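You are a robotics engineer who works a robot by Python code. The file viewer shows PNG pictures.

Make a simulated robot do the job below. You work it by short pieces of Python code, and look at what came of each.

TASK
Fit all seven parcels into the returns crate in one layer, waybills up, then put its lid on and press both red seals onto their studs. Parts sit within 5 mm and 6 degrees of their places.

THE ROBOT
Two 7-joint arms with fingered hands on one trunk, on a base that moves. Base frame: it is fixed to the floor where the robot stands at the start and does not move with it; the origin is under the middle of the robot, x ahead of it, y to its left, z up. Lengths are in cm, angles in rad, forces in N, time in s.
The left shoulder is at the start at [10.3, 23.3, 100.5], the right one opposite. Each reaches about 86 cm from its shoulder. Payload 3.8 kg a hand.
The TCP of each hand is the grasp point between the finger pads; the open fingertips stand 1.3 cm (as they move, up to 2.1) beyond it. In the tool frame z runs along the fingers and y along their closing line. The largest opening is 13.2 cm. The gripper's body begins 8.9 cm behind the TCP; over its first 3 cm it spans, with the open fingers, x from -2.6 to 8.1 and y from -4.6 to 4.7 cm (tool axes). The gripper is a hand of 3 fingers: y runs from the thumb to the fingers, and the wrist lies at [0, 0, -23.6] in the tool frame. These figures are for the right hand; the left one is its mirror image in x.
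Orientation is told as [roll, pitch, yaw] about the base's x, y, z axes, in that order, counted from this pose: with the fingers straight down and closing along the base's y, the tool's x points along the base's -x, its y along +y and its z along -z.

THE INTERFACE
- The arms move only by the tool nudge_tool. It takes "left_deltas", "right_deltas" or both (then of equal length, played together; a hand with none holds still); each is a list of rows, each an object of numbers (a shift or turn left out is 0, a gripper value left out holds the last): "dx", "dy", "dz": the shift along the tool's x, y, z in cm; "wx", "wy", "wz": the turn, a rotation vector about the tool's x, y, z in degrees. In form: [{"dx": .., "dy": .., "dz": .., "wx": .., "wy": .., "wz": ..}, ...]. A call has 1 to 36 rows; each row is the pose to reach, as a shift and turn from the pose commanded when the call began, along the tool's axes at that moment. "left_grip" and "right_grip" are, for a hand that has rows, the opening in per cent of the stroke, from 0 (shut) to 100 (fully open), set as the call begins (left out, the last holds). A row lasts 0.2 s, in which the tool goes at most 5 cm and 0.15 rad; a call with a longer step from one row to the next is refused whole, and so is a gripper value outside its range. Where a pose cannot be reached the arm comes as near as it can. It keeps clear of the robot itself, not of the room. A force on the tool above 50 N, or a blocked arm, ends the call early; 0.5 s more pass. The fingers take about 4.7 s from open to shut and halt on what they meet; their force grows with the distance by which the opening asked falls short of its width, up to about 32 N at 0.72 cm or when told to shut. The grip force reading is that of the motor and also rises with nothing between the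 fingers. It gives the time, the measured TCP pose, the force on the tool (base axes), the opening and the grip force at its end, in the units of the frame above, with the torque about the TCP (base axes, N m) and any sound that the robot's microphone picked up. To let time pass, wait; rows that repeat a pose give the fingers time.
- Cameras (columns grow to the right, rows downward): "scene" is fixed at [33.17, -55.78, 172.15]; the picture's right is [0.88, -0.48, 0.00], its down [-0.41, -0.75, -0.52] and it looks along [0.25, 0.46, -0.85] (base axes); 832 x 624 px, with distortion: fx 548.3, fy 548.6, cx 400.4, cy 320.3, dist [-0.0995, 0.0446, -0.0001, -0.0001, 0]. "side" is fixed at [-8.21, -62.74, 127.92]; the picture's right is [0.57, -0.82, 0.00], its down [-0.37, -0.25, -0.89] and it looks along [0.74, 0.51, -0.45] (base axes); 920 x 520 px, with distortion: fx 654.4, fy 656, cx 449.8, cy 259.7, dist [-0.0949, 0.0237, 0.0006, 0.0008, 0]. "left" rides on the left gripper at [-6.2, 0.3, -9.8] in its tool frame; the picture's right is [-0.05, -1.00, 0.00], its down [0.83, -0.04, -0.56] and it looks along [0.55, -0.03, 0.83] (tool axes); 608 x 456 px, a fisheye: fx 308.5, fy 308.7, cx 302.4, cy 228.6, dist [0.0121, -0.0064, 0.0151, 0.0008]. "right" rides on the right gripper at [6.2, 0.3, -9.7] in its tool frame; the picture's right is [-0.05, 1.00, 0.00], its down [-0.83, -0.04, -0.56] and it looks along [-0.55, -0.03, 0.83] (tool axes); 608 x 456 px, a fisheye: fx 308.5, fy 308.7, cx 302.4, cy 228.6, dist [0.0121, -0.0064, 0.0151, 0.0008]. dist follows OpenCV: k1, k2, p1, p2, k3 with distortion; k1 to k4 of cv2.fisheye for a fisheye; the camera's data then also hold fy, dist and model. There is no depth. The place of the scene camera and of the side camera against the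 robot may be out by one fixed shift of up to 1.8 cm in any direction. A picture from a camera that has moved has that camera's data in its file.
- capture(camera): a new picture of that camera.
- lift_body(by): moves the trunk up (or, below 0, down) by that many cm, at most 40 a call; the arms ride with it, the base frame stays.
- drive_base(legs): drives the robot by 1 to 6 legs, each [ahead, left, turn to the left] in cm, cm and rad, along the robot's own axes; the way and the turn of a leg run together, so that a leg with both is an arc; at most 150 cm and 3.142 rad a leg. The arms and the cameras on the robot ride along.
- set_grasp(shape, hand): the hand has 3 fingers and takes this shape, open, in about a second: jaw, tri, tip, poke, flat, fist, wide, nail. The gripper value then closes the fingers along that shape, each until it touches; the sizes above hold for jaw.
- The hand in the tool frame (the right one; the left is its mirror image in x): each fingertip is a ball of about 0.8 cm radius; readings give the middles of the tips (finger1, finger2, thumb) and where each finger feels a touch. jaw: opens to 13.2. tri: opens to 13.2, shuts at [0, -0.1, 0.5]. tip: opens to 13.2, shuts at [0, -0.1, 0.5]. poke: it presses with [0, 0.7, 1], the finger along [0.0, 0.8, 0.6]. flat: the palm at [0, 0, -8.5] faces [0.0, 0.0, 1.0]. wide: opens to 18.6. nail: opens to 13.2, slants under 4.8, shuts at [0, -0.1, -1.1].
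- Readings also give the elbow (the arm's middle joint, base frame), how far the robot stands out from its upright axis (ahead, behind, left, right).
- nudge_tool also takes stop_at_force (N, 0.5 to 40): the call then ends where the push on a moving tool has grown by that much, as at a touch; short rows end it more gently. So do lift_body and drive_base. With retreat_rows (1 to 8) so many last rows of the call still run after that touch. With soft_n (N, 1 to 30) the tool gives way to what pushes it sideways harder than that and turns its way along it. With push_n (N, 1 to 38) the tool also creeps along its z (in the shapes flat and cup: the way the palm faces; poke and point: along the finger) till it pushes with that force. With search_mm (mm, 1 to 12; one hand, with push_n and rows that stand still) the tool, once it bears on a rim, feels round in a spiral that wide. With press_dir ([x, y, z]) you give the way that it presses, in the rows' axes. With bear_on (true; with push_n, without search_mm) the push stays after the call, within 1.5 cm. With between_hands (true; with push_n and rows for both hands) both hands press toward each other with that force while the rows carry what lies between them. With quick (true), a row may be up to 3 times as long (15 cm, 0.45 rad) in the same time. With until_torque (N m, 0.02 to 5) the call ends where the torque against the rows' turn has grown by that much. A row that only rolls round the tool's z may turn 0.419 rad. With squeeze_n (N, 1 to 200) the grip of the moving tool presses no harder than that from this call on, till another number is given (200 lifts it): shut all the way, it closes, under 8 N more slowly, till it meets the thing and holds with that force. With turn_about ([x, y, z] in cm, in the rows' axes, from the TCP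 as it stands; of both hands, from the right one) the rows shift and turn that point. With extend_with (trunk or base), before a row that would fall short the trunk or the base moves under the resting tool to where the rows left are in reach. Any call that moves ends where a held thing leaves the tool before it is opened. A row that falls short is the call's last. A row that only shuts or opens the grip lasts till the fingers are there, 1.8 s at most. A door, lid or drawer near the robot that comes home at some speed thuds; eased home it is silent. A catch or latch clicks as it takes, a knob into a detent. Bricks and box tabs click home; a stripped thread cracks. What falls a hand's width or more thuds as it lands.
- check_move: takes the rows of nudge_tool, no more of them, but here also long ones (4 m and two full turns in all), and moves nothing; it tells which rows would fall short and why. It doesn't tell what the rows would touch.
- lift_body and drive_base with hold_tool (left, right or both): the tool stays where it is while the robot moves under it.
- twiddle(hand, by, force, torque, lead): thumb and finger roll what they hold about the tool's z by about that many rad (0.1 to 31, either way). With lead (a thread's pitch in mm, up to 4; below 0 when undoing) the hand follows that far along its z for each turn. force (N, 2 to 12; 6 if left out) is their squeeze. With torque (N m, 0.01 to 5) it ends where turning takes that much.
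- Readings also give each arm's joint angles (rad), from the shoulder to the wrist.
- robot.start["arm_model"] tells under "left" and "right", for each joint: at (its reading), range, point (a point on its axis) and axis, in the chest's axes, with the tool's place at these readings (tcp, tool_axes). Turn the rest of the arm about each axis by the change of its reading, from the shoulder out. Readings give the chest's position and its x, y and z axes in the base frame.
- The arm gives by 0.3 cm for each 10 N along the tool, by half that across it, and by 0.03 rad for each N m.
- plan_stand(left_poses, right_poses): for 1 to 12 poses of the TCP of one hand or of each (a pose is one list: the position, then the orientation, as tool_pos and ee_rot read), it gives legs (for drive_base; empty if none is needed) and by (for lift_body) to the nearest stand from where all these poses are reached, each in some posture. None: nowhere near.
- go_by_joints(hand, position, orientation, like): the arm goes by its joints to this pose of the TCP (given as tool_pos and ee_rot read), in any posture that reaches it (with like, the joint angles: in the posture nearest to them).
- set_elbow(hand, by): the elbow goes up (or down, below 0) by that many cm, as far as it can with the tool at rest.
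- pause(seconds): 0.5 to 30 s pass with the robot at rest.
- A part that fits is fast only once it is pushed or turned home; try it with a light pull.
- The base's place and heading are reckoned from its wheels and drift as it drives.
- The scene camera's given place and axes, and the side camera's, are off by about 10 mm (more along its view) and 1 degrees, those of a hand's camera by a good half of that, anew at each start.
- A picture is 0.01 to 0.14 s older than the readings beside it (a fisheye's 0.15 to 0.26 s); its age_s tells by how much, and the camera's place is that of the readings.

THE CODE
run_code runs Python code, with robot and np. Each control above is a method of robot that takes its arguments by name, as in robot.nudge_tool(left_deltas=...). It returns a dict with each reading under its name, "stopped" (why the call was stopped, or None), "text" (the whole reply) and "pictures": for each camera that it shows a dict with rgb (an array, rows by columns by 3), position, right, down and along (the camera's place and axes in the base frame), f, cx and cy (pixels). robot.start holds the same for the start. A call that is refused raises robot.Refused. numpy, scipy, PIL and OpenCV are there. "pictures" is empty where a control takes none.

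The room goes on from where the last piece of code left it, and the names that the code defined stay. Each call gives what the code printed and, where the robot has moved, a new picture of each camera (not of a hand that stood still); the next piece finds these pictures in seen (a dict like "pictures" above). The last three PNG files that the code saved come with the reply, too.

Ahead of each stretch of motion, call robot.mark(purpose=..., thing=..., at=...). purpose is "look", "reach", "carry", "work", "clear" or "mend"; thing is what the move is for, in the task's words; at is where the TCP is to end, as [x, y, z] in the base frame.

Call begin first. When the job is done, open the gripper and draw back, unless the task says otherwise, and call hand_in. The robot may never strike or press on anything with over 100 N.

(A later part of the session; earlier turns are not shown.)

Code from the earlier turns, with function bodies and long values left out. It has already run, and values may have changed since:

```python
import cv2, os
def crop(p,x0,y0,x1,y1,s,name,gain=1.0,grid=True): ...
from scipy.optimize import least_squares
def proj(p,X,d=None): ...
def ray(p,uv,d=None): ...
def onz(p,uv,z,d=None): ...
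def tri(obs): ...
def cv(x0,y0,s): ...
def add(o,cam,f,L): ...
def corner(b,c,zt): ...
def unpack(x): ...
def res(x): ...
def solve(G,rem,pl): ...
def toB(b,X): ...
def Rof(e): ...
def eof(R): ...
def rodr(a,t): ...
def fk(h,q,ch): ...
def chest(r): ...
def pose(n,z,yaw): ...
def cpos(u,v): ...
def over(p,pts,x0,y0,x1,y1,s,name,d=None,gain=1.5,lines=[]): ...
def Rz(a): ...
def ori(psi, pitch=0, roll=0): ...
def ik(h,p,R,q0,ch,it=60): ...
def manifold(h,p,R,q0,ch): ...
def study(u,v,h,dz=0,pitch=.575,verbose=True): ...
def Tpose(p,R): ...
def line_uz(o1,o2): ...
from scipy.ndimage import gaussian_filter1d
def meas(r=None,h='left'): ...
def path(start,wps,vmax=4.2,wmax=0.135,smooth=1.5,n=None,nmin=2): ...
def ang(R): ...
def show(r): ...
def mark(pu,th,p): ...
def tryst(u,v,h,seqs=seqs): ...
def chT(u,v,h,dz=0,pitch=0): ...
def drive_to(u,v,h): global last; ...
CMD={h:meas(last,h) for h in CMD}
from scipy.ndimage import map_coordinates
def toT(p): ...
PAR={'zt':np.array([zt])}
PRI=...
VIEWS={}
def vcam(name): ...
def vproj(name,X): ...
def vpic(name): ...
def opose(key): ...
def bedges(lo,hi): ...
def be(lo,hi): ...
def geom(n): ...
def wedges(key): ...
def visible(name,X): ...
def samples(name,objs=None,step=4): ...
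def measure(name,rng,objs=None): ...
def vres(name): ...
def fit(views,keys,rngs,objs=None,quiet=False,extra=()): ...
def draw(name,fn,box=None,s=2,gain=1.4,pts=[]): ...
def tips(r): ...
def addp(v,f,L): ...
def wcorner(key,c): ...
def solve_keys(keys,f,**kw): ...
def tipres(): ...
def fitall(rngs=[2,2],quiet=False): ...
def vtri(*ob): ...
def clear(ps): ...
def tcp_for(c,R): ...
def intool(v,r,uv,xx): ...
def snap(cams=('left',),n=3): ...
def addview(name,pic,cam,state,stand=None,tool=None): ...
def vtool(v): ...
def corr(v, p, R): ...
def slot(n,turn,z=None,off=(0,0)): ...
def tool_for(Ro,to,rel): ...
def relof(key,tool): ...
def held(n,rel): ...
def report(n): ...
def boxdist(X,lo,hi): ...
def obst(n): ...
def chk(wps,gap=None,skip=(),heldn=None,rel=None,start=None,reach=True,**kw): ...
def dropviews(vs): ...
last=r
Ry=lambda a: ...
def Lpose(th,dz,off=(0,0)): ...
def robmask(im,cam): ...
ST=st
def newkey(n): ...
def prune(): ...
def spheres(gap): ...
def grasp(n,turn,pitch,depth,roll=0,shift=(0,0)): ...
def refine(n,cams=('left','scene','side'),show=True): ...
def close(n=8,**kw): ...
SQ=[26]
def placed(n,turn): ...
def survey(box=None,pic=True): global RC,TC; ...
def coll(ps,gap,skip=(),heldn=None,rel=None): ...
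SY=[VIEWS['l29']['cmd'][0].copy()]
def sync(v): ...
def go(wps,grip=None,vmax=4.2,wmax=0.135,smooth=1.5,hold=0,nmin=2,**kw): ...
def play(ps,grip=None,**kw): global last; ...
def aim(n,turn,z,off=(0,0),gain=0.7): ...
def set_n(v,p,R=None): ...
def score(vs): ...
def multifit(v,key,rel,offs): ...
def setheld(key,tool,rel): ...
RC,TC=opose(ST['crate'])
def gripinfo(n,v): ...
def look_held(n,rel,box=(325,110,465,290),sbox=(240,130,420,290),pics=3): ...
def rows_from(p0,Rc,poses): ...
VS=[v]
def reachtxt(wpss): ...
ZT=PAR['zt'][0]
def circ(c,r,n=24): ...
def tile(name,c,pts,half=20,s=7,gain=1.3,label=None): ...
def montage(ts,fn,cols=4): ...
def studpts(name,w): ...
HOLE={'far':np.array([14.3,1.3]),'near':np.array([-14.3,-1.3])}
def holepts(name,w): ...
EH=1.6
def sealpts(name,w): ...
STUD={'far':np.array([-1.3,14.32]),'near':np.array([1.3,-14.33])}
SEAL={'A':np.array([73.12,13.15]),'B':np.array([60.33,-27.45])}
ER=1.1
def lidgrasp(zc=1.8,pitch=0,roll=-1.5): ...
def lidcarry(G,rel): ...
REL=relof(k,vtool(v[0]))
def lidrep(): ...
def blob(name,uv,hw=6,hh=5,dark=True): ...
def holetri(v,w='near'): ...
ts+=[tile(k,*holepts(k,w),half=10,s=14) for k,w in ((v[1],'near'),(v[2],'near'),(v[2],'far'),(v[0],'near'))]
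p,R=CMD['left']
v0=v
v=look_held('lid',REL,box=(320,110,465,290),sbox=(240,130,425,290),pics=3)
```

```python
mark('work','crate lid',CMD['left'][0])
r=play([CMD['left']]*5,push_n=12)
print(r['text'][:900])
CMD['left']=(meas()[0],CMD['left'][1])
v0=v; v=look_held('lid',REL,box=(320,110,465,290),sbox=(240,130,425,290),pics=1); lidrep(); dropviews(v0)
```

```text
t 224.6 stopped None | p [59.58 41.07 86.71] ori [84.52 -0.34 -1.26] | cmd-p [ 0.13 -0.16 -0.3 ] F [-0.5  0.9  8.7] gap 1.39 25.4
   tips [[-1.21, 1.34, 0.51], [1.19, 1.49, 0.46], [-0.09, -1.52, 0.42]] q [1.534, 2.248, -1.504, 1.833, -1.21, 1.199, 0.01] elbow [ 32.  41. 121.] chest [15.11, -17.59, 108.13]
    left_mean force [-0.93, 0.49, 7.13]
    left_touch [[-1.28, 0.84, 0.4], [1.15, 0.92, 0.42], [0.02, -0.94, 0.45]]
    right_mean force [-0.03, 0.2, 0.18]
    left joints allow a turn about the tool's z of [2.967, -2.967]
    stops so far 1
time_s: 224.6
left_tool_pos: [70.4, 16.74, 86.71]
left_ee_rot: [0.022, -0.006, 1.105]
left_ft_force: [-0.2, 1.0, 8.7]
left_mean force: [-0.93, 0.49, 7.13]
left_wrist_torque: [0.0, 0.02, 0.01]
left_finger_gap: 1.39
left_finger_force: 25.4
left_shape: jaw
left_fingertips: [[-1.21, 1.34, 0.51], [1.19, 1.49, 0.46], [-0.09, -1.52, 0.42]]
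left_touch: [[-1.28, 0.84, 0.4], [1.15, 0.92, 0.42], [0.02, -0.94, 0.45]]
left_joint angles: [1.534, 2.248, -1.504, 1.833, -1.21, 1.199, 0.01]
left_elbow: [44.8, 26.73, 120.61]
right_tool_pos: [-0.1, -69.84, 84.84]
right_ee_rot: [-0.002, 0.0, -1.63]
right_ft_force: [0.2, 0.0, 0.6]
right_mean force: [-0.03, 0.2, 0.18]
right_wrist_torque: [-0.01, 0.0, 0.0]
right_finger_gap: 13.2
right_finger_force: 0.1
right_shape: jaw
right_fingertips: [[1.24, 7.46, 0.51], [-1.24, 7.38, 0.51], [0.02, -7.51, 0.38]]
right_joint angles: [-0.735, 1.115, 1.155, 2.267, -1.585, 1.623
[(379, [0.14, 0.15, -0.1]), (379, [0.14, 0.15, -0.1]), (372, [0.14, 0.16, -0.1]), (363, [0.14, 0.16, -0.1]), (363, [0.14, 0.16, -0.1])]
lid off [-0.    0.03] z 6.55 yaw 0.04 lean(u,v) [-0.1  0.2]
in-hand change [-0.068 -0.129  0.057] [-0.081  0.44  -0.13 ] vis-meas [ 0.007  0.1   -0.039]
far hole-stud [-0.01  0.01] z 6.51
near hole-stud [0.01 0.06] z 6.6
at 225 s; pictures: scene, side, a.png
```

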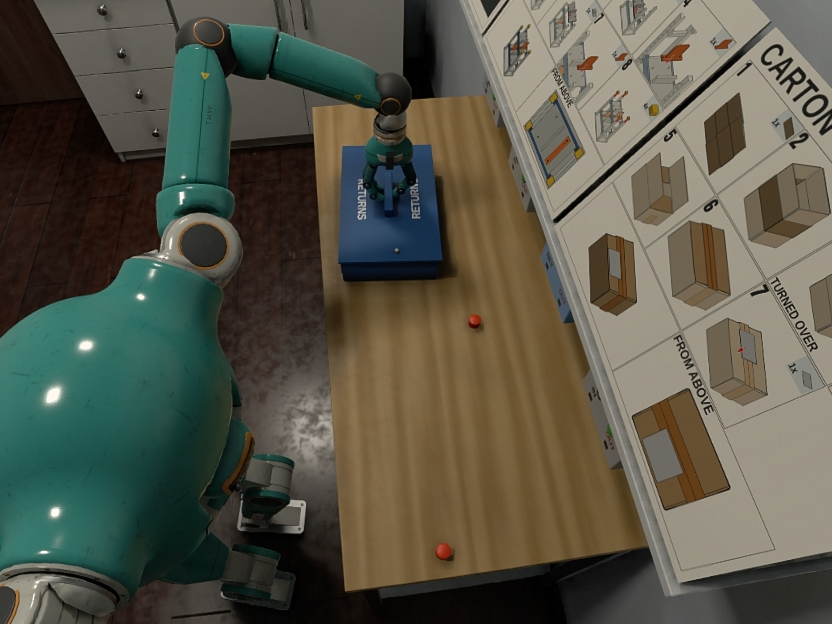

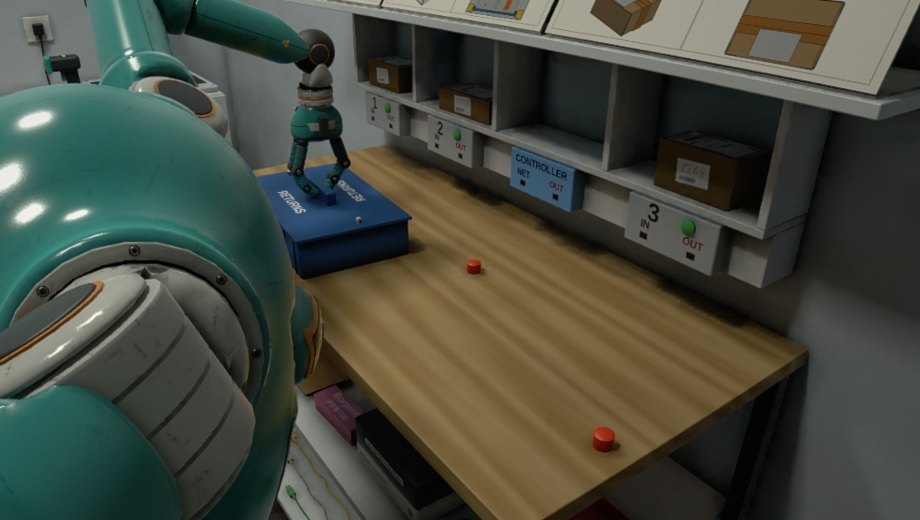

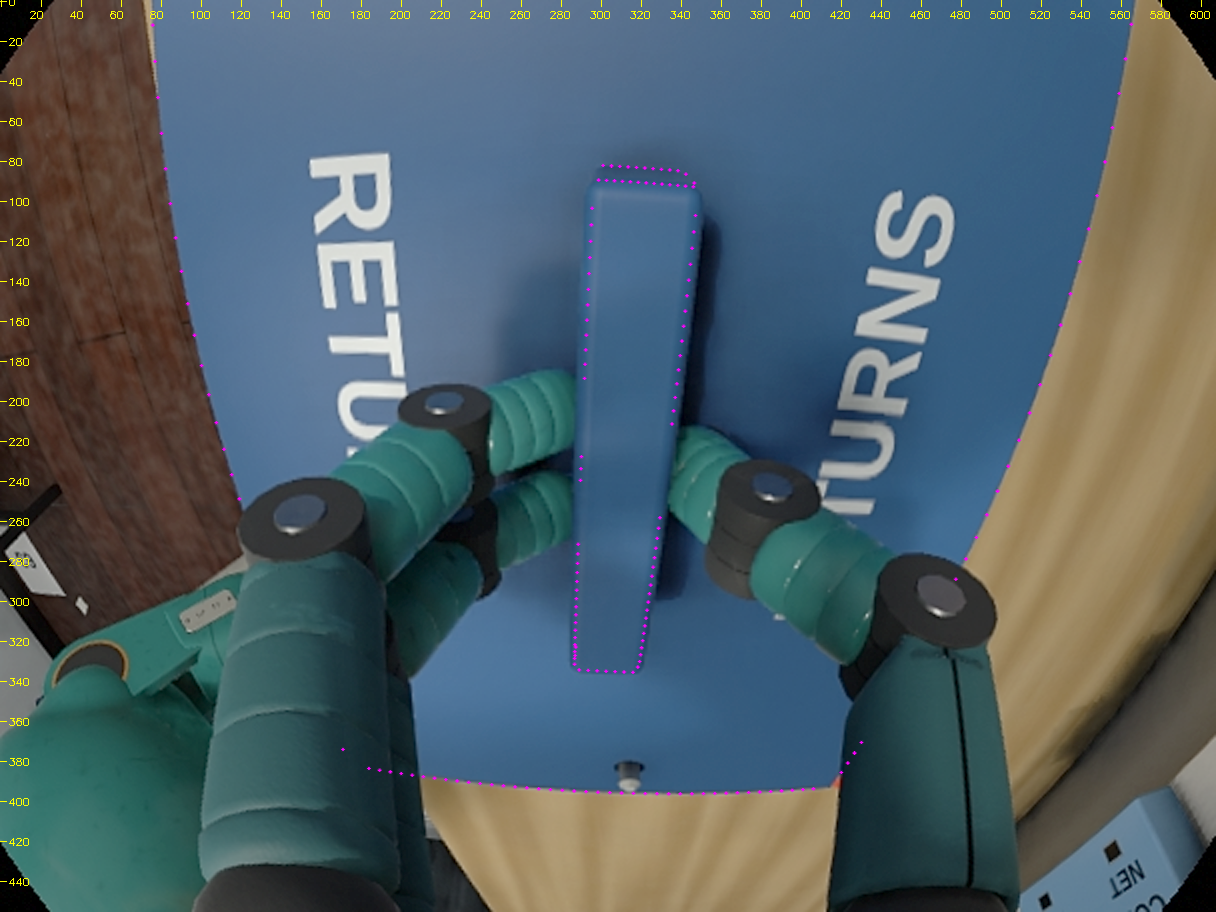

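```python
p,R=CMD['left']; CMD['left']=(p-[0,0,0.3],R); SY[0]=CMD['left'][0].copy()
up=(p+[0,-0.5,4.2],R)
mark('clear','crate lid',up[0])
ps=[(p-[0,0,0.1],R)]*3+path((p-[0,0,0.1],R),[up],1.8,0.135,0)
r=play(ps,grip=30)
dropviews(v)
def sealgrasp(w,psi,zc,pitch=0,roll=-1.2):
    R=ori(psi,pitch,roll); return np.r_[SEAL[w],ZT+zc]-R@np.array([0,0.18,0.46]),R
G=sealgrasp('A',80,1.1); pre=(G[0]+[0,0,4],G[1])
w1=[(np.array([69.5,21,89.5]),ori(81,0,-1.2)),pre]
chk(w1+[G],gap=4,smooth=3)
v=snap(('left','scene','side')); k=newkey('lid'); PRI[k]=(PAR[k].copy(),[.2,.2,.02,.1,.005,.005])
fit(v,['n.'+v[0]],[8,5],quiet=True); fit(v,[k,'n.'+v[0]],[5,3,2]); lidrep(); VS.append(v); print(vtool(v[0])[0]-CMD['left'][0])
draw(v[0],'a.png')
```

```text
t 226.5 stopped None | p [59.5  40.63 90.62] ori [84.57 -0.34 -1.32] | cmd-p [ 0.08 -0.06  0.29] F [ 0.2  0.8 -0.7] gap 4.12 0.0
   tips [[-1.18, 2.68, 0.5], [1.22, 2.8, 0.51], [0.08, -2.96, 0.49]] q [1.545, 2.286, -1.401, 1.836, -1.18, 1.316, 0.016] elbow [ 31.  41. 122.] chest [15.16, -17.58, 108.11]
    left joints allow a turn about the tool's z of [2.967, -3.491]
    stops so far 1
11 {'hand-lid': (1.84, 11), 'hand-board': (1.77, 42), 'hand-table': (0.05, 59)} every row is in reach
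{'l69': (180, 0.27), 'scene69': (167, 0.17), 'side69': (179, 0.18)}
lid.k75 [59.694 41.263  1.479 84.501 -0.003 -0.001] +- [0.2   0.2   0.02  0.1   0.005 0.005]
far hole-stud [-0.01  0.01] z 6.51
near hole-stud [0.01 0.06] z 6.6
[-0.018  0.252 -0.698]
at 227 s; pictures: scene, left, side, a.png
```

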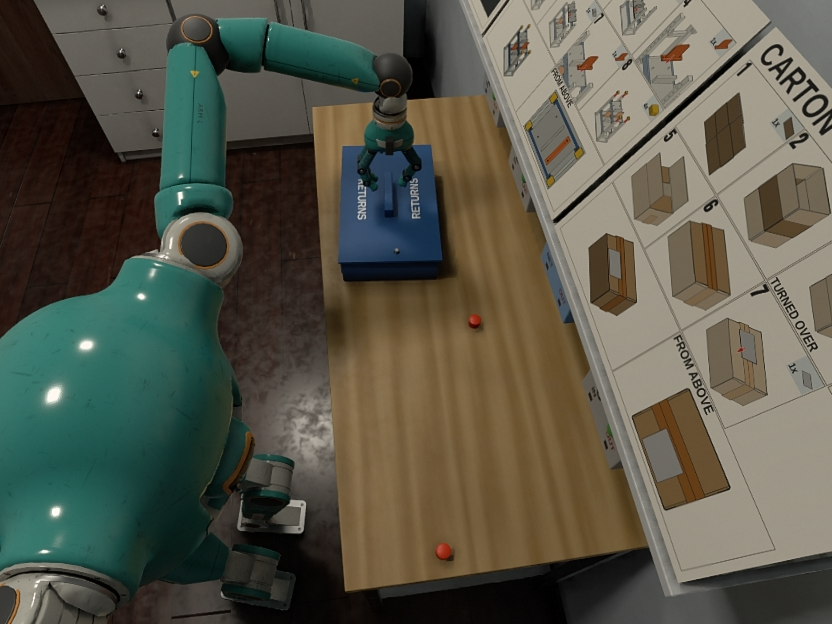

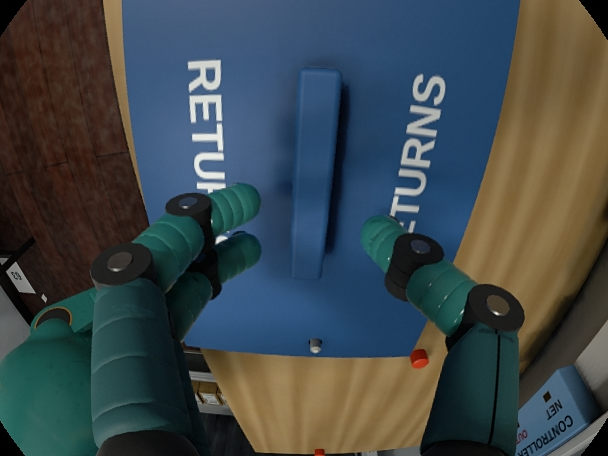

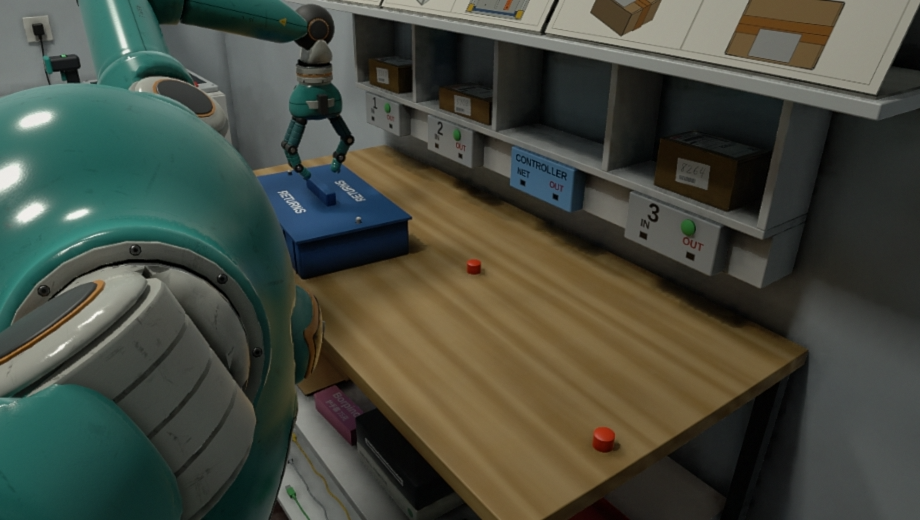

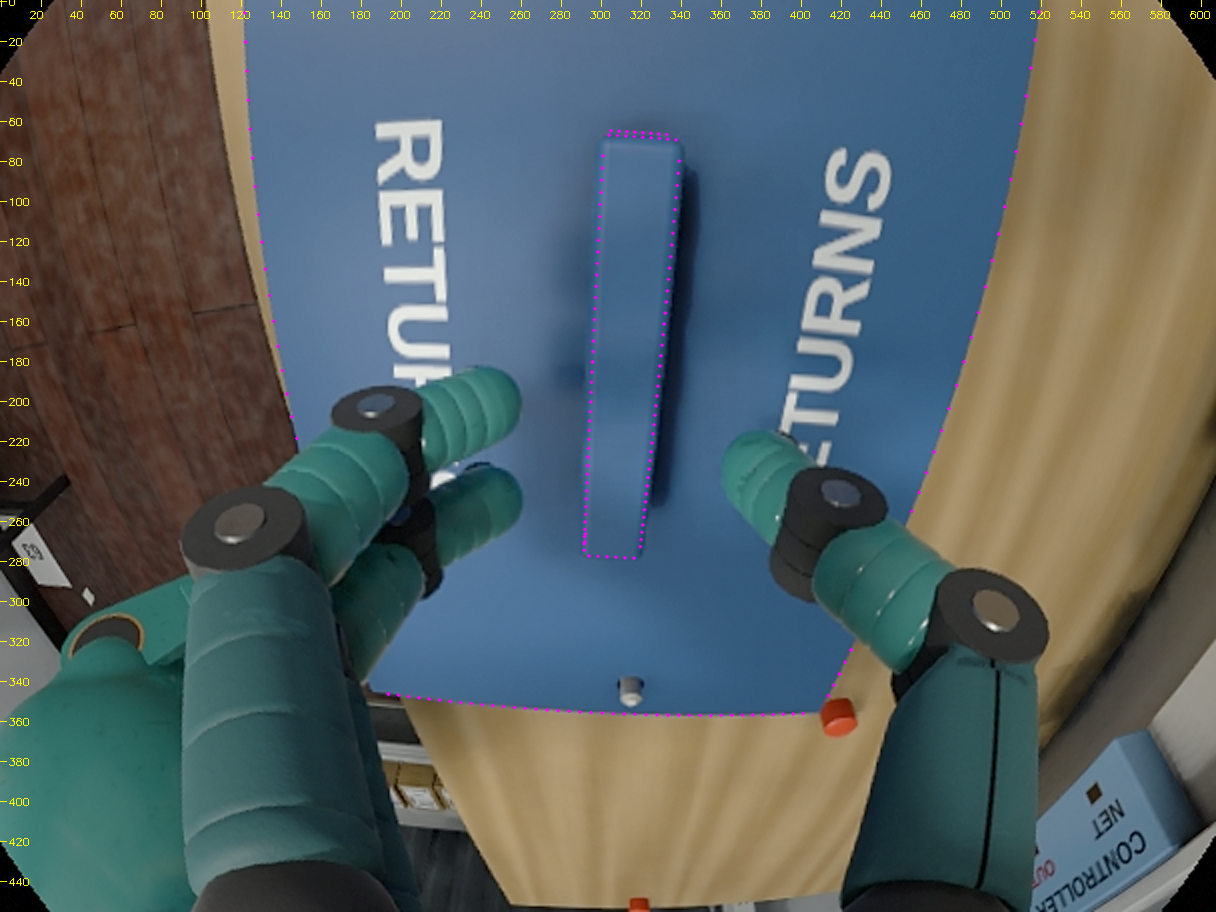

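```python
for x in v: VIEWS[x]['state']=dict(VIEWS[x]['state'],lid=k)
fit(v,[k,'n.'+v[0]],[5,3,2]); lidrep(); print(vtool(v[0])[0]-CMD['left'][0])
from scipy.spatial import ConvexHull
from scipy.ndimage import label as cclabel, binary_dilation, gaussian_filter
def redpts(name,c):
    im=VIEWS[name]['p']['rgb'].astype(float); R_,G_,B_=im[...,0],im[...,1],im[...,2]
    red=(R_-1.55*G_)/(R_+G_+25); m=red>0.03
    uv=vproj(name,np.array([c]))[0]; lab,n=cclabel(m); Y,X=np.nonzero(m)
    i=np.argmin((X-uv[0])**2+(Y-uv[1])**2); m=(lab==lab[Y[i],X[i]]).astype(np.uint8)
    C=max(cv2.findContours(m,cv2.RETR_EXTERNAL,cv2.CHAIN_APPROX_NONE)[0],key=len)[:,0].astype(float)
    S=gaussian_filter1d(C,2.5,axis=0,mode='wrap'); T=np.roll(S,-1,0)-np.roll(S,1,0); N=np.c_[T[:,1],-T[:,0]]; N/=np.linalg.norm(N,axis=1)[:,None]+1e-9
    if ((S-S.mean(0))*N).sum()<0: N=-N
    out=[]; w=3.0 if name[0]=='l' else 2.2; t=np.linspace(-w,w,25)
    for q,nn in zip(S,N):
        P=q+t[:,None]*nn; col=np.stack([map_coordinates(im[...,j],[P[:,1],P[:,0]],order=1,mode='nearest') for j in range(3)],1)
        a,b=col[:2].mean(0),col[-2:].mean(0)
        if b[1]>1.25*b[0] and b[1]>0.85*b[2]: continue   # a finger
        if np.linalg.norm(b-a)<25 or a[0]<1.5*a[1]: continue
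        f=np.clip((col-a)@(b-a)/((b-a)@(b-a)),0,1); out.append(q+nn*(w-2*w*f.mean()))
    return np.array(out)
def cylpts(x,r=None,h=None,n=48):
    r=r or ER; h=h or EH; Rr=cv2.Rodrigues(np.array([x[3],x[4],0.]))[0]
    return np.r_[circ([0,0,0],r,n),circ([0,0,h],r,n)]@Rr.T+x[:3]
def sildist(name,P,X):
    E=ConvexHull(vproj(name,X)).equations; return (P@E[:,:2].T+E[:,2]).max(1)
# size and places from the old views
sets={'A':['l40','l41','l42','l61','side60','scene60'],'B':['l54','l55','l56','side60','scene60']}
obs={(w,n):redpts(n,np.r_[SEAL[w],ZT+.8]) for w in sets for n in sets[w]}
def rs(x):
    c={'A':x[:2],'B':x[2:4]}
    return np.concatenate([sildist(n,P,cylpts(np.r_[c[w],ZT,0,0],x[4],x[5])) for (w,n),P in obs.items()])
s=least_squares(rs,np.r_[SEAL['A'],SEAL['B'],1.1,1.6],loss='soft_l1',f_scale=.4); print(s.x,np.abs(s.fun).mean())
SEAL={'A':s.x[:2],'B':s.x[2:4]}; ER,EH=s.x[4:]
montage([tile(n,*sealpts(n,w),half=35,s=4) for w,n in obs],'a.png')
G=sealgrasp('A',80,1.1); pre=(G[0]+[0,0,3.2],G[1])
w1=[(np.array([63.5,33,90.8]),ori(84,0,-1.2)),(np.array([66.5,20,89.]),ori(82,0,-1.2)),(np.array([71.8,14,85.]),G[1]),pre]
chk(w1,gap=4,smooth=3,vmax=3.4)
```

```text
{'l69': (187, 0.32), 'scene69': (165, 0.17), 'side69': (179, 0.2)}
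lid.k75 [59.688 41.215  1.479 84.53  -0.003  0.001] +- [0.024 0.055 0.002 0.031 0.001 0.002]
far hole-stud [-0.01 -0.04] z 6.54
near hole-stud [0.01 0.01] z 6.62
[-0.029  0.207 -0.671]
[ 73.172  13.171  60.365 -27.428   1.153   1.542] 0.7055178569624396
12 {'hand-lid': (2.09, 12), 'hand-crate': (2.9, 24), 'hand-board': (2.79, 51)} every row is in reach
at 227 s; pictures: scene, side, a.png
```

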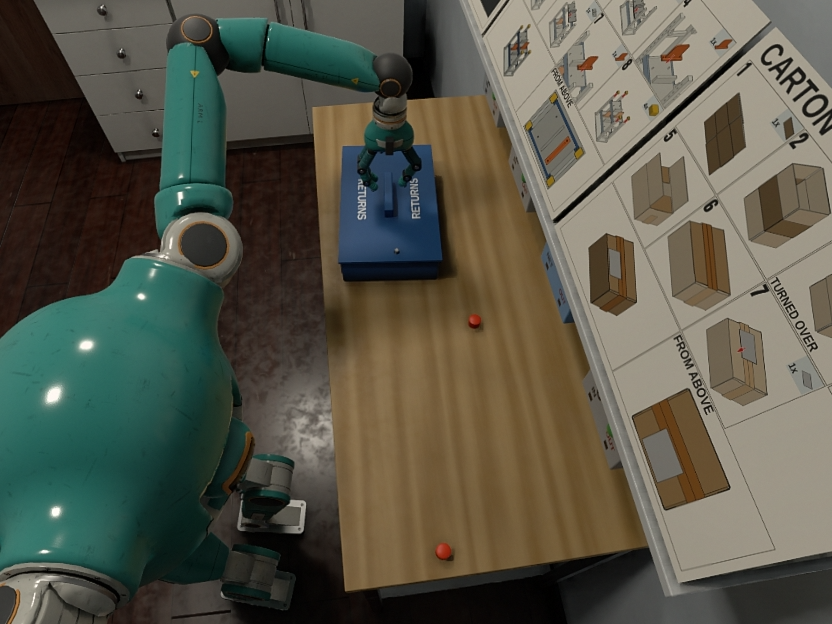

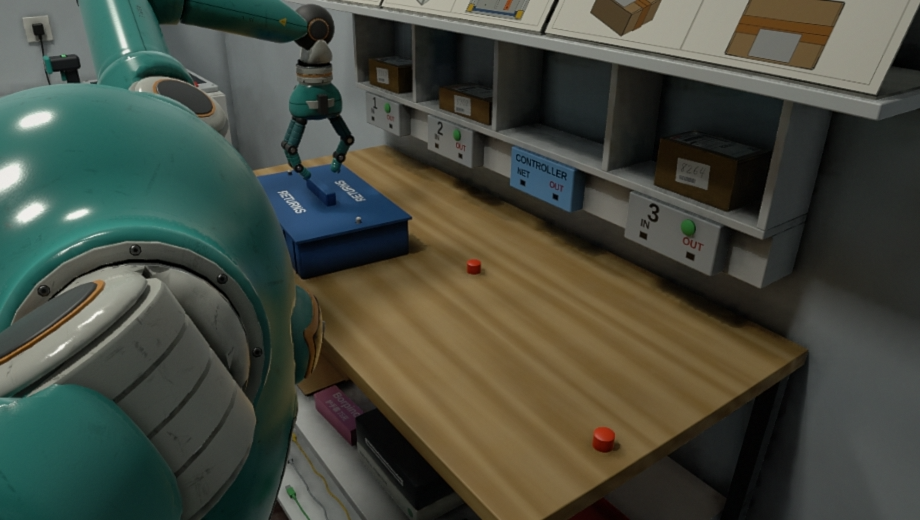

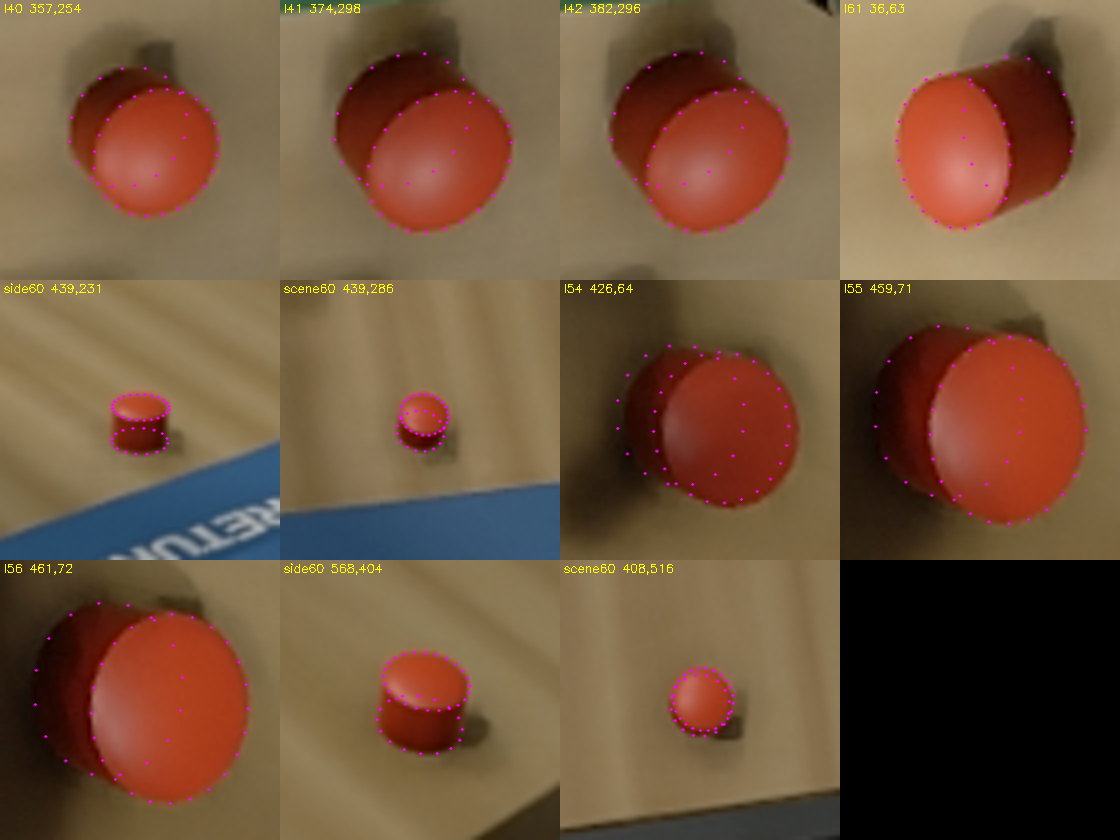

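```python
ER,EH=1.14,1.57
CMD['left']=(vtool(v[0])[0]+[0,0,0.2],CMD['left'][1]); SY[0]=CMD['left'][0].copy()
mark('reach','red seal',G[0])
r=go(w1,smooth=3,vmax=3.4)
v=snap(('left','scene','side')); fit(v,['n.'+v[0]],[8,5,3,2]); print(vtool(v[0])[0]-CMD['left'][0],ang(vtool(v[0])[1]))
draw(v[0],'a.png',pts=sealpts(v[0],'A')[1])
```

```text
t 229.6 stopped None | p [73.38 12.94 82.82] ori [80.1  -0.11 -1.2 ] | cmd-p [-0.02  0.2  -0.12] F [ 0.4  0.1 -0.2] gap 4.12 0.0
   tips [[-1.18, 2.68, 0.5], [1.22, 2.8, 0.51], [0.08, -2.96, 0.49]] q [1.621, 1.473, -1.218, 1.759, -1.492, 1.438, 0.712] elbow [ 53.  34. 111.] chest [15.16, -17.58, 108.13]
    left joints allow a turn about the tool's z of [3.665, -2.269]
    stops so far 1
{'l70': (11, 0.1), 'scene70': (116, 0.19), 'side70': (159, 0.2)}
[ 0.021 -0.158  0.124] [80.088 -0.133 -1.209]
at 230 s; pictures: scene, left, side, a.png
```

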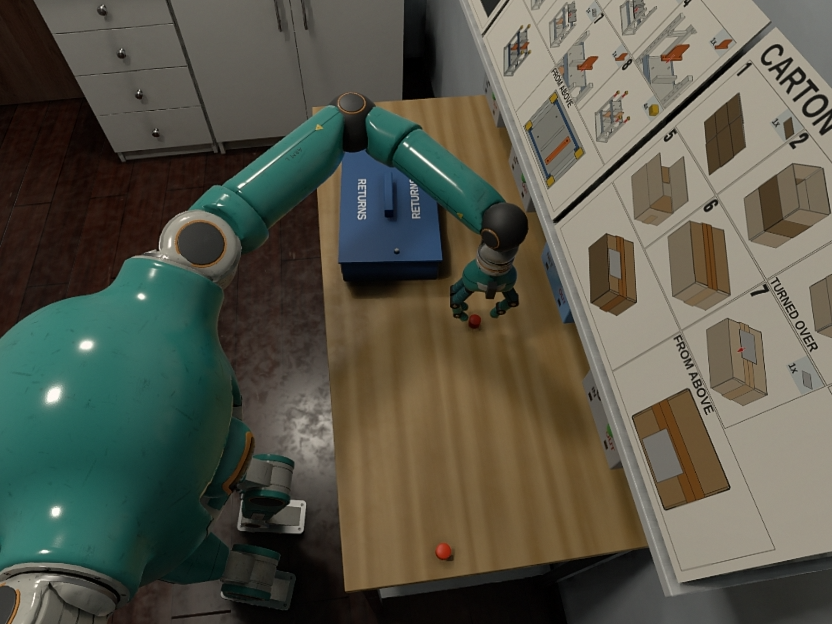

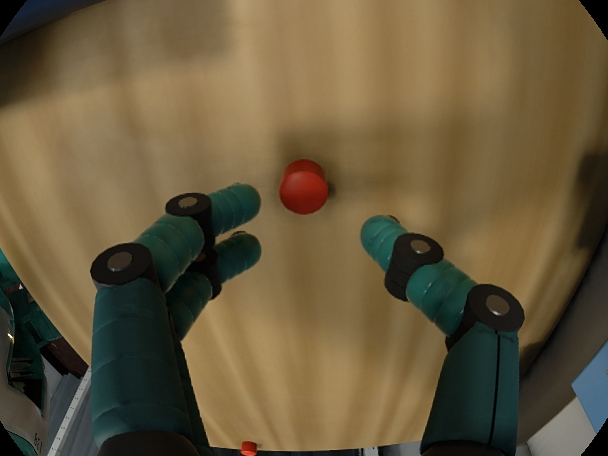

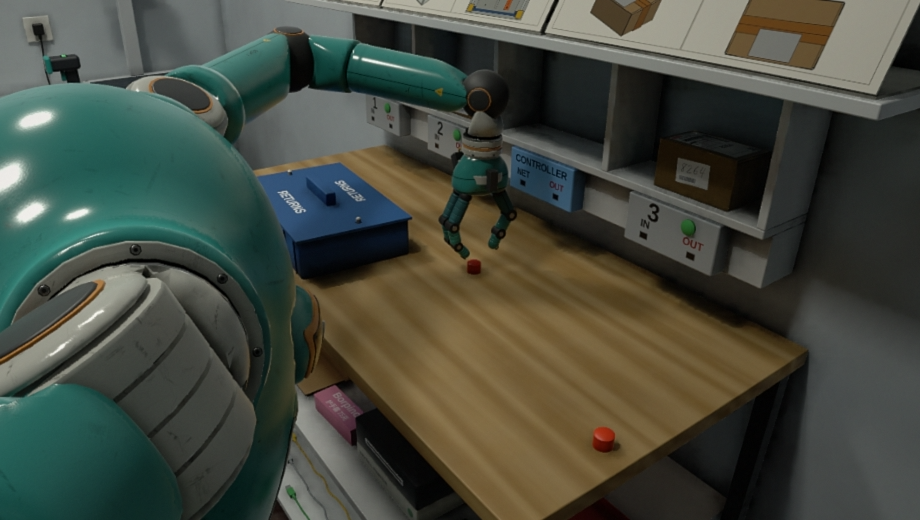

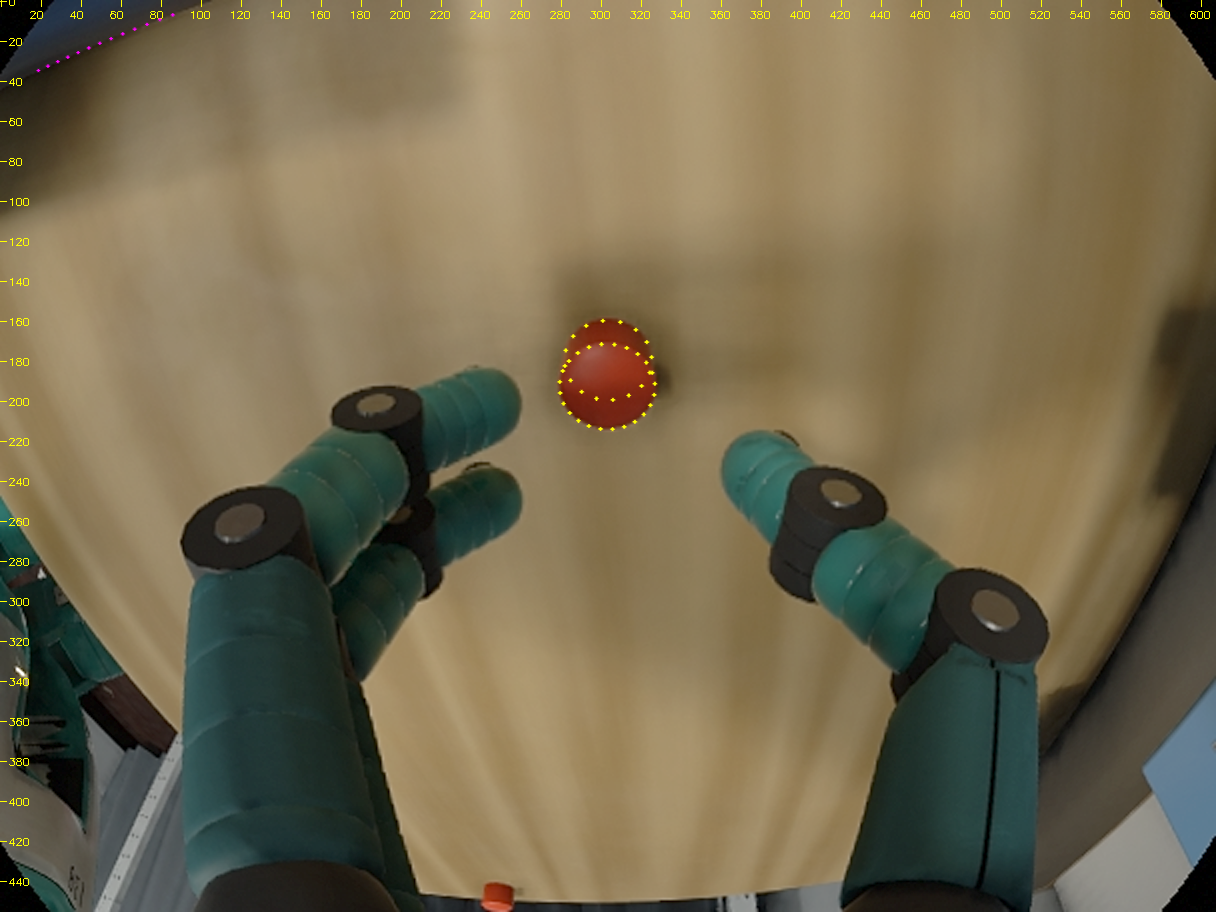

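```python
CMD['left']=(0.5*(vtool(v[0])[0]+meas()[0])-[0,0,0.05],CMD['left'][1])
G=sealgrasp('A',80,1.15)
r=go([G],vmax=0.7,smooth=0,stop_at_force=4)
def sealfit(v,c0,fixz=None,cams=(0,),tilt=None):
    ob={v[i]:redpts(v[i],np.array(c0)+[0,0,.8]) for i in cams}
    def rs(x): return np.concatenate([sildist(n,P,cylpts(x)) for n,P in ob.items()]+[[(x[2]-fixz)*300 if fixz else 0],x[3:]*(1/tilt if tilt else 3000)])
    s=least_squares(rs,np.r_[c0,0,0],loss='soft_l1',f_scale=.5); return s.x,np.abs(s.fun).mean(),[len(P) for P in ob.values()]
v=snap(('left','scene','side'))
x,e,n=sealfit(v,np.r_[SEAL['A'],ZT],ZT); pv,Rv=vtool(v[0]); print('seal bottom in tool (z fixed)',Rv.T@(x[:3]-pv),e,n)
x,e,n=sealfit(v,np.r_[SEAL['A'],ZT]); print('seal bottom in tool (free)',Rv.T@(x[:3]-pv),e,n)
draw(v[0],'a.png',(200,140,420,300),5,pts=cylpts(x,n=24)); crop(VIEWS[v[2]]['p'],430,230,520,290,12,'b.png',1.5)
```

```text
t 231.5 stopped None | p [73.39 13.06 79.6 ] ori [80.1  -0.17 -1.2 ] | cmd-p [-0.03  0.08 -0.05] F [-0.   0.6 -0.2] gap 4.12 0.0
   tips [[-1.18, 2.68, 0.5], [1.22, 2.8, 0.51], [0.08, -2.96, 0.49]] q [1.567, 1.45, -1.236, 1.749, -1.534, 1.377, 0.714] elbow [ 53.  33. 110.] chest [15.16, -17.58, 108.12]
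    left joints allow a turn about the tool's z of [3.665, -2.269]
    stops so far 1
seal bottom in tool (z fixed) [-0.047  0.294  1.654] 0.39744946950806703 [171]
seal bottom in tool (free) [-0.124  0.298  1.528] 0.16568977601813728 [171]
at 232 s; pictures: scene, left, side, a.png, b.png
```

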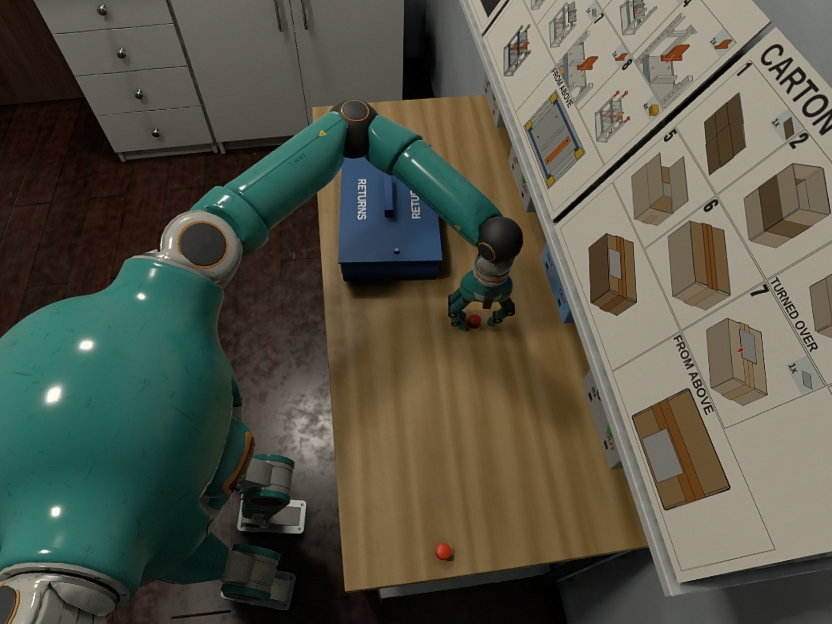

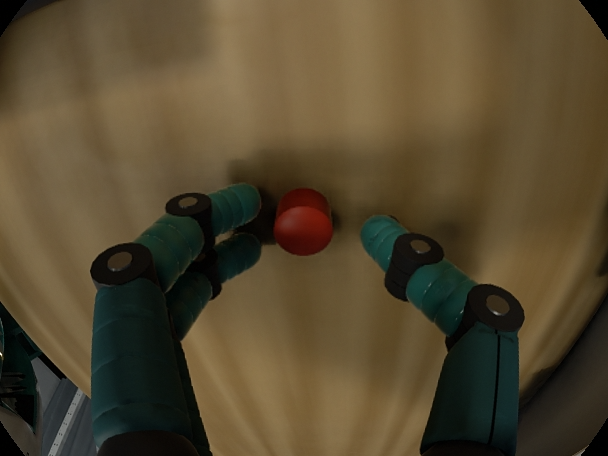

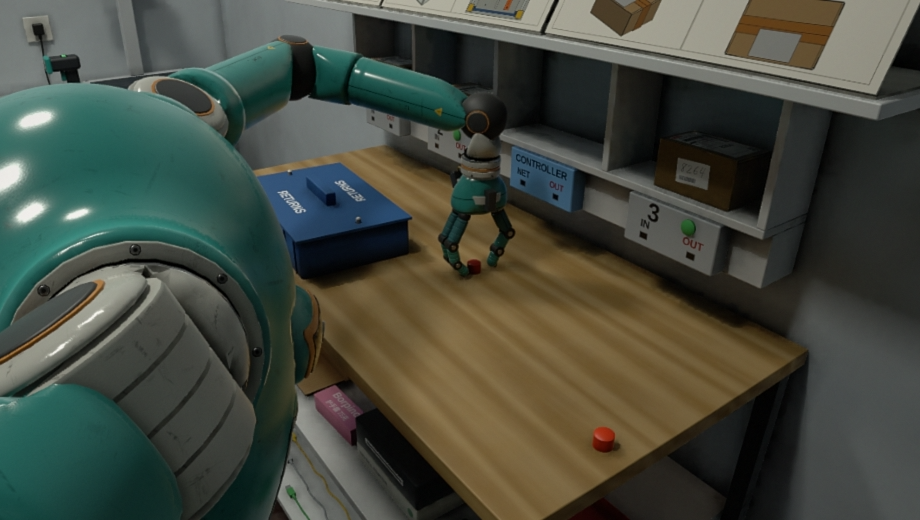

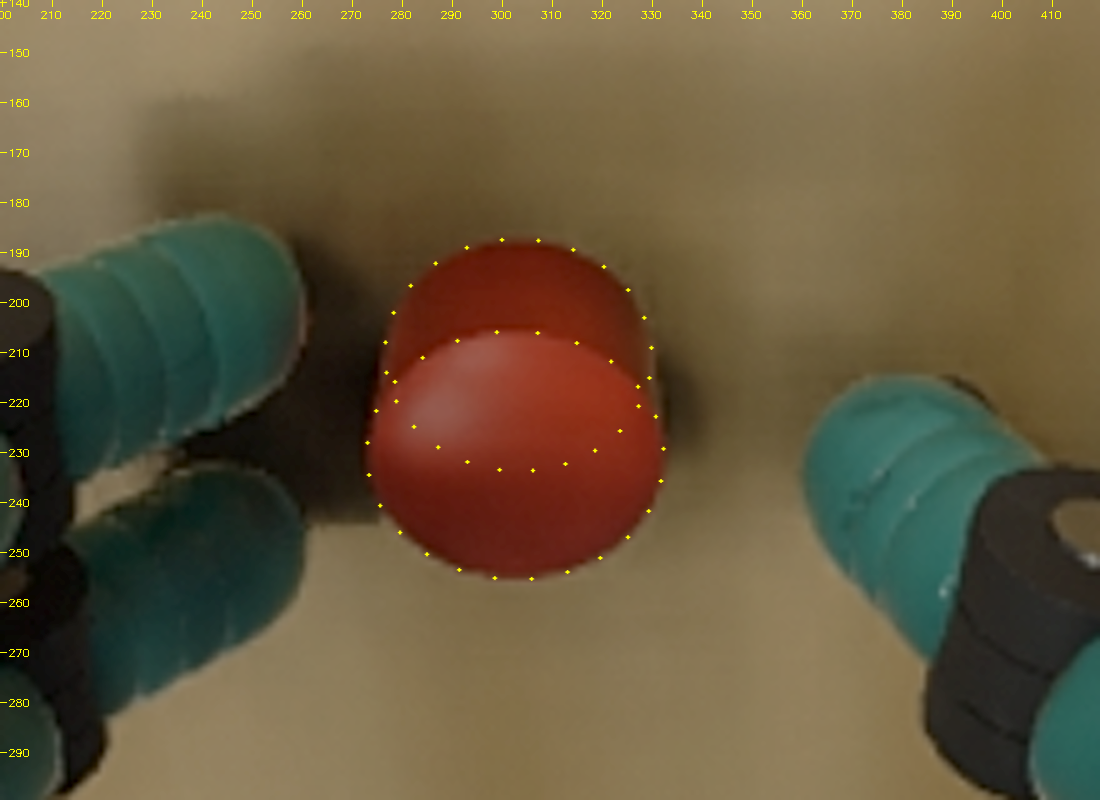

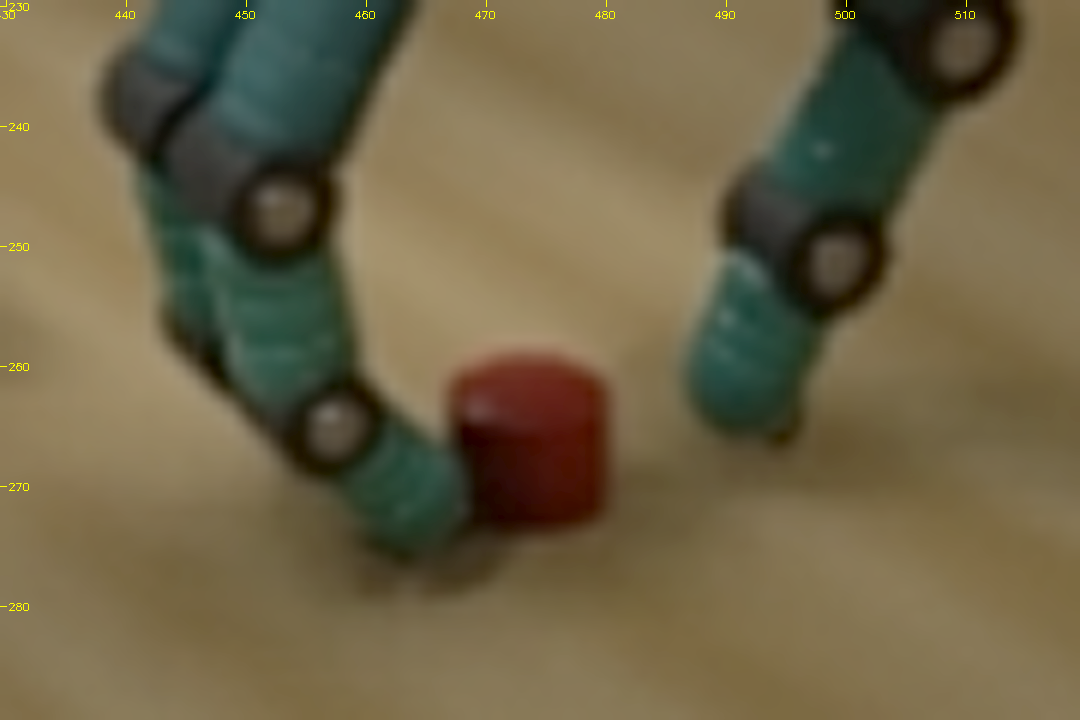

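```python
p,R=CMD['left']; tg=(p+R@[-0.06,0.05,0.06],R)
SQ[0]=18
r=play([tg]*6,grip=0,squeeze_n=18)
if r['left_finger_force']<0.85*SQ[0]: r=play([CMD['left']]*3)
v=snap(('left','scene','side'))
x,e,n=sealfit(v,np.r_[SEAL['A'],ZT],ZT); pv,Rv=vtool(v[0]); print('seal bottom in tool (z fixed)',Rv.T@(x[:3]-pv),e,n)
x,e,n=sealfit(v,np.r_[SEAL['A'],ZT]); print('seal bottom in tool (free)',Rv.T@(x[:3]-pv),e,n)
draw(v[0],'a.png',(200,140,420,300),5,pts=cylpts(x,n=24)); crop(VIEWS[v[2]]['p'],430,230,520,290,12,'b.png',1.5); VA=v
```

```text
t 234.3 stopped None | p [73.33 13.2  79.6 ] ori [80.1  -0.11 -1.2 ] | cmd-p [-0.01  0.01 -0.1 ] F [-0.4 -0.7 -0.2] gap 1.57 18.0
   tips [[-1.19, 1.38, 0.53], [1.2, 0.99, 0.52], [-0.01, -1.72, 0.33]] q [1.566, 1.452, -1.236, 1.754, -1.534, 1.375, 0.716] elbow [ 53.  33. 110.] chest [15.16, -17.58, 108.13]
    left_mean force [0.11, 0.1, 0.03]
    left_touch [[-0.97, 1.03, 0.48], [0.74, 0.78, 0.49], [-0.06, -1.13, 0.3]]
    right_mean force [0.35, -0.02, -0.13]
    left joints allow a turn about the tool's z of [3.665, -2.269]
    stops so far 1
seal bottom in tool (z fixed) [0.152 0.016 1.651] 0.7697340746138543 [88]
seal bottom in tool (free) [-0.039  0.086  1.331] 0.2144980186088919 [88]
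at 234 s; pictures: scene, left, side, a.png, b.png
```

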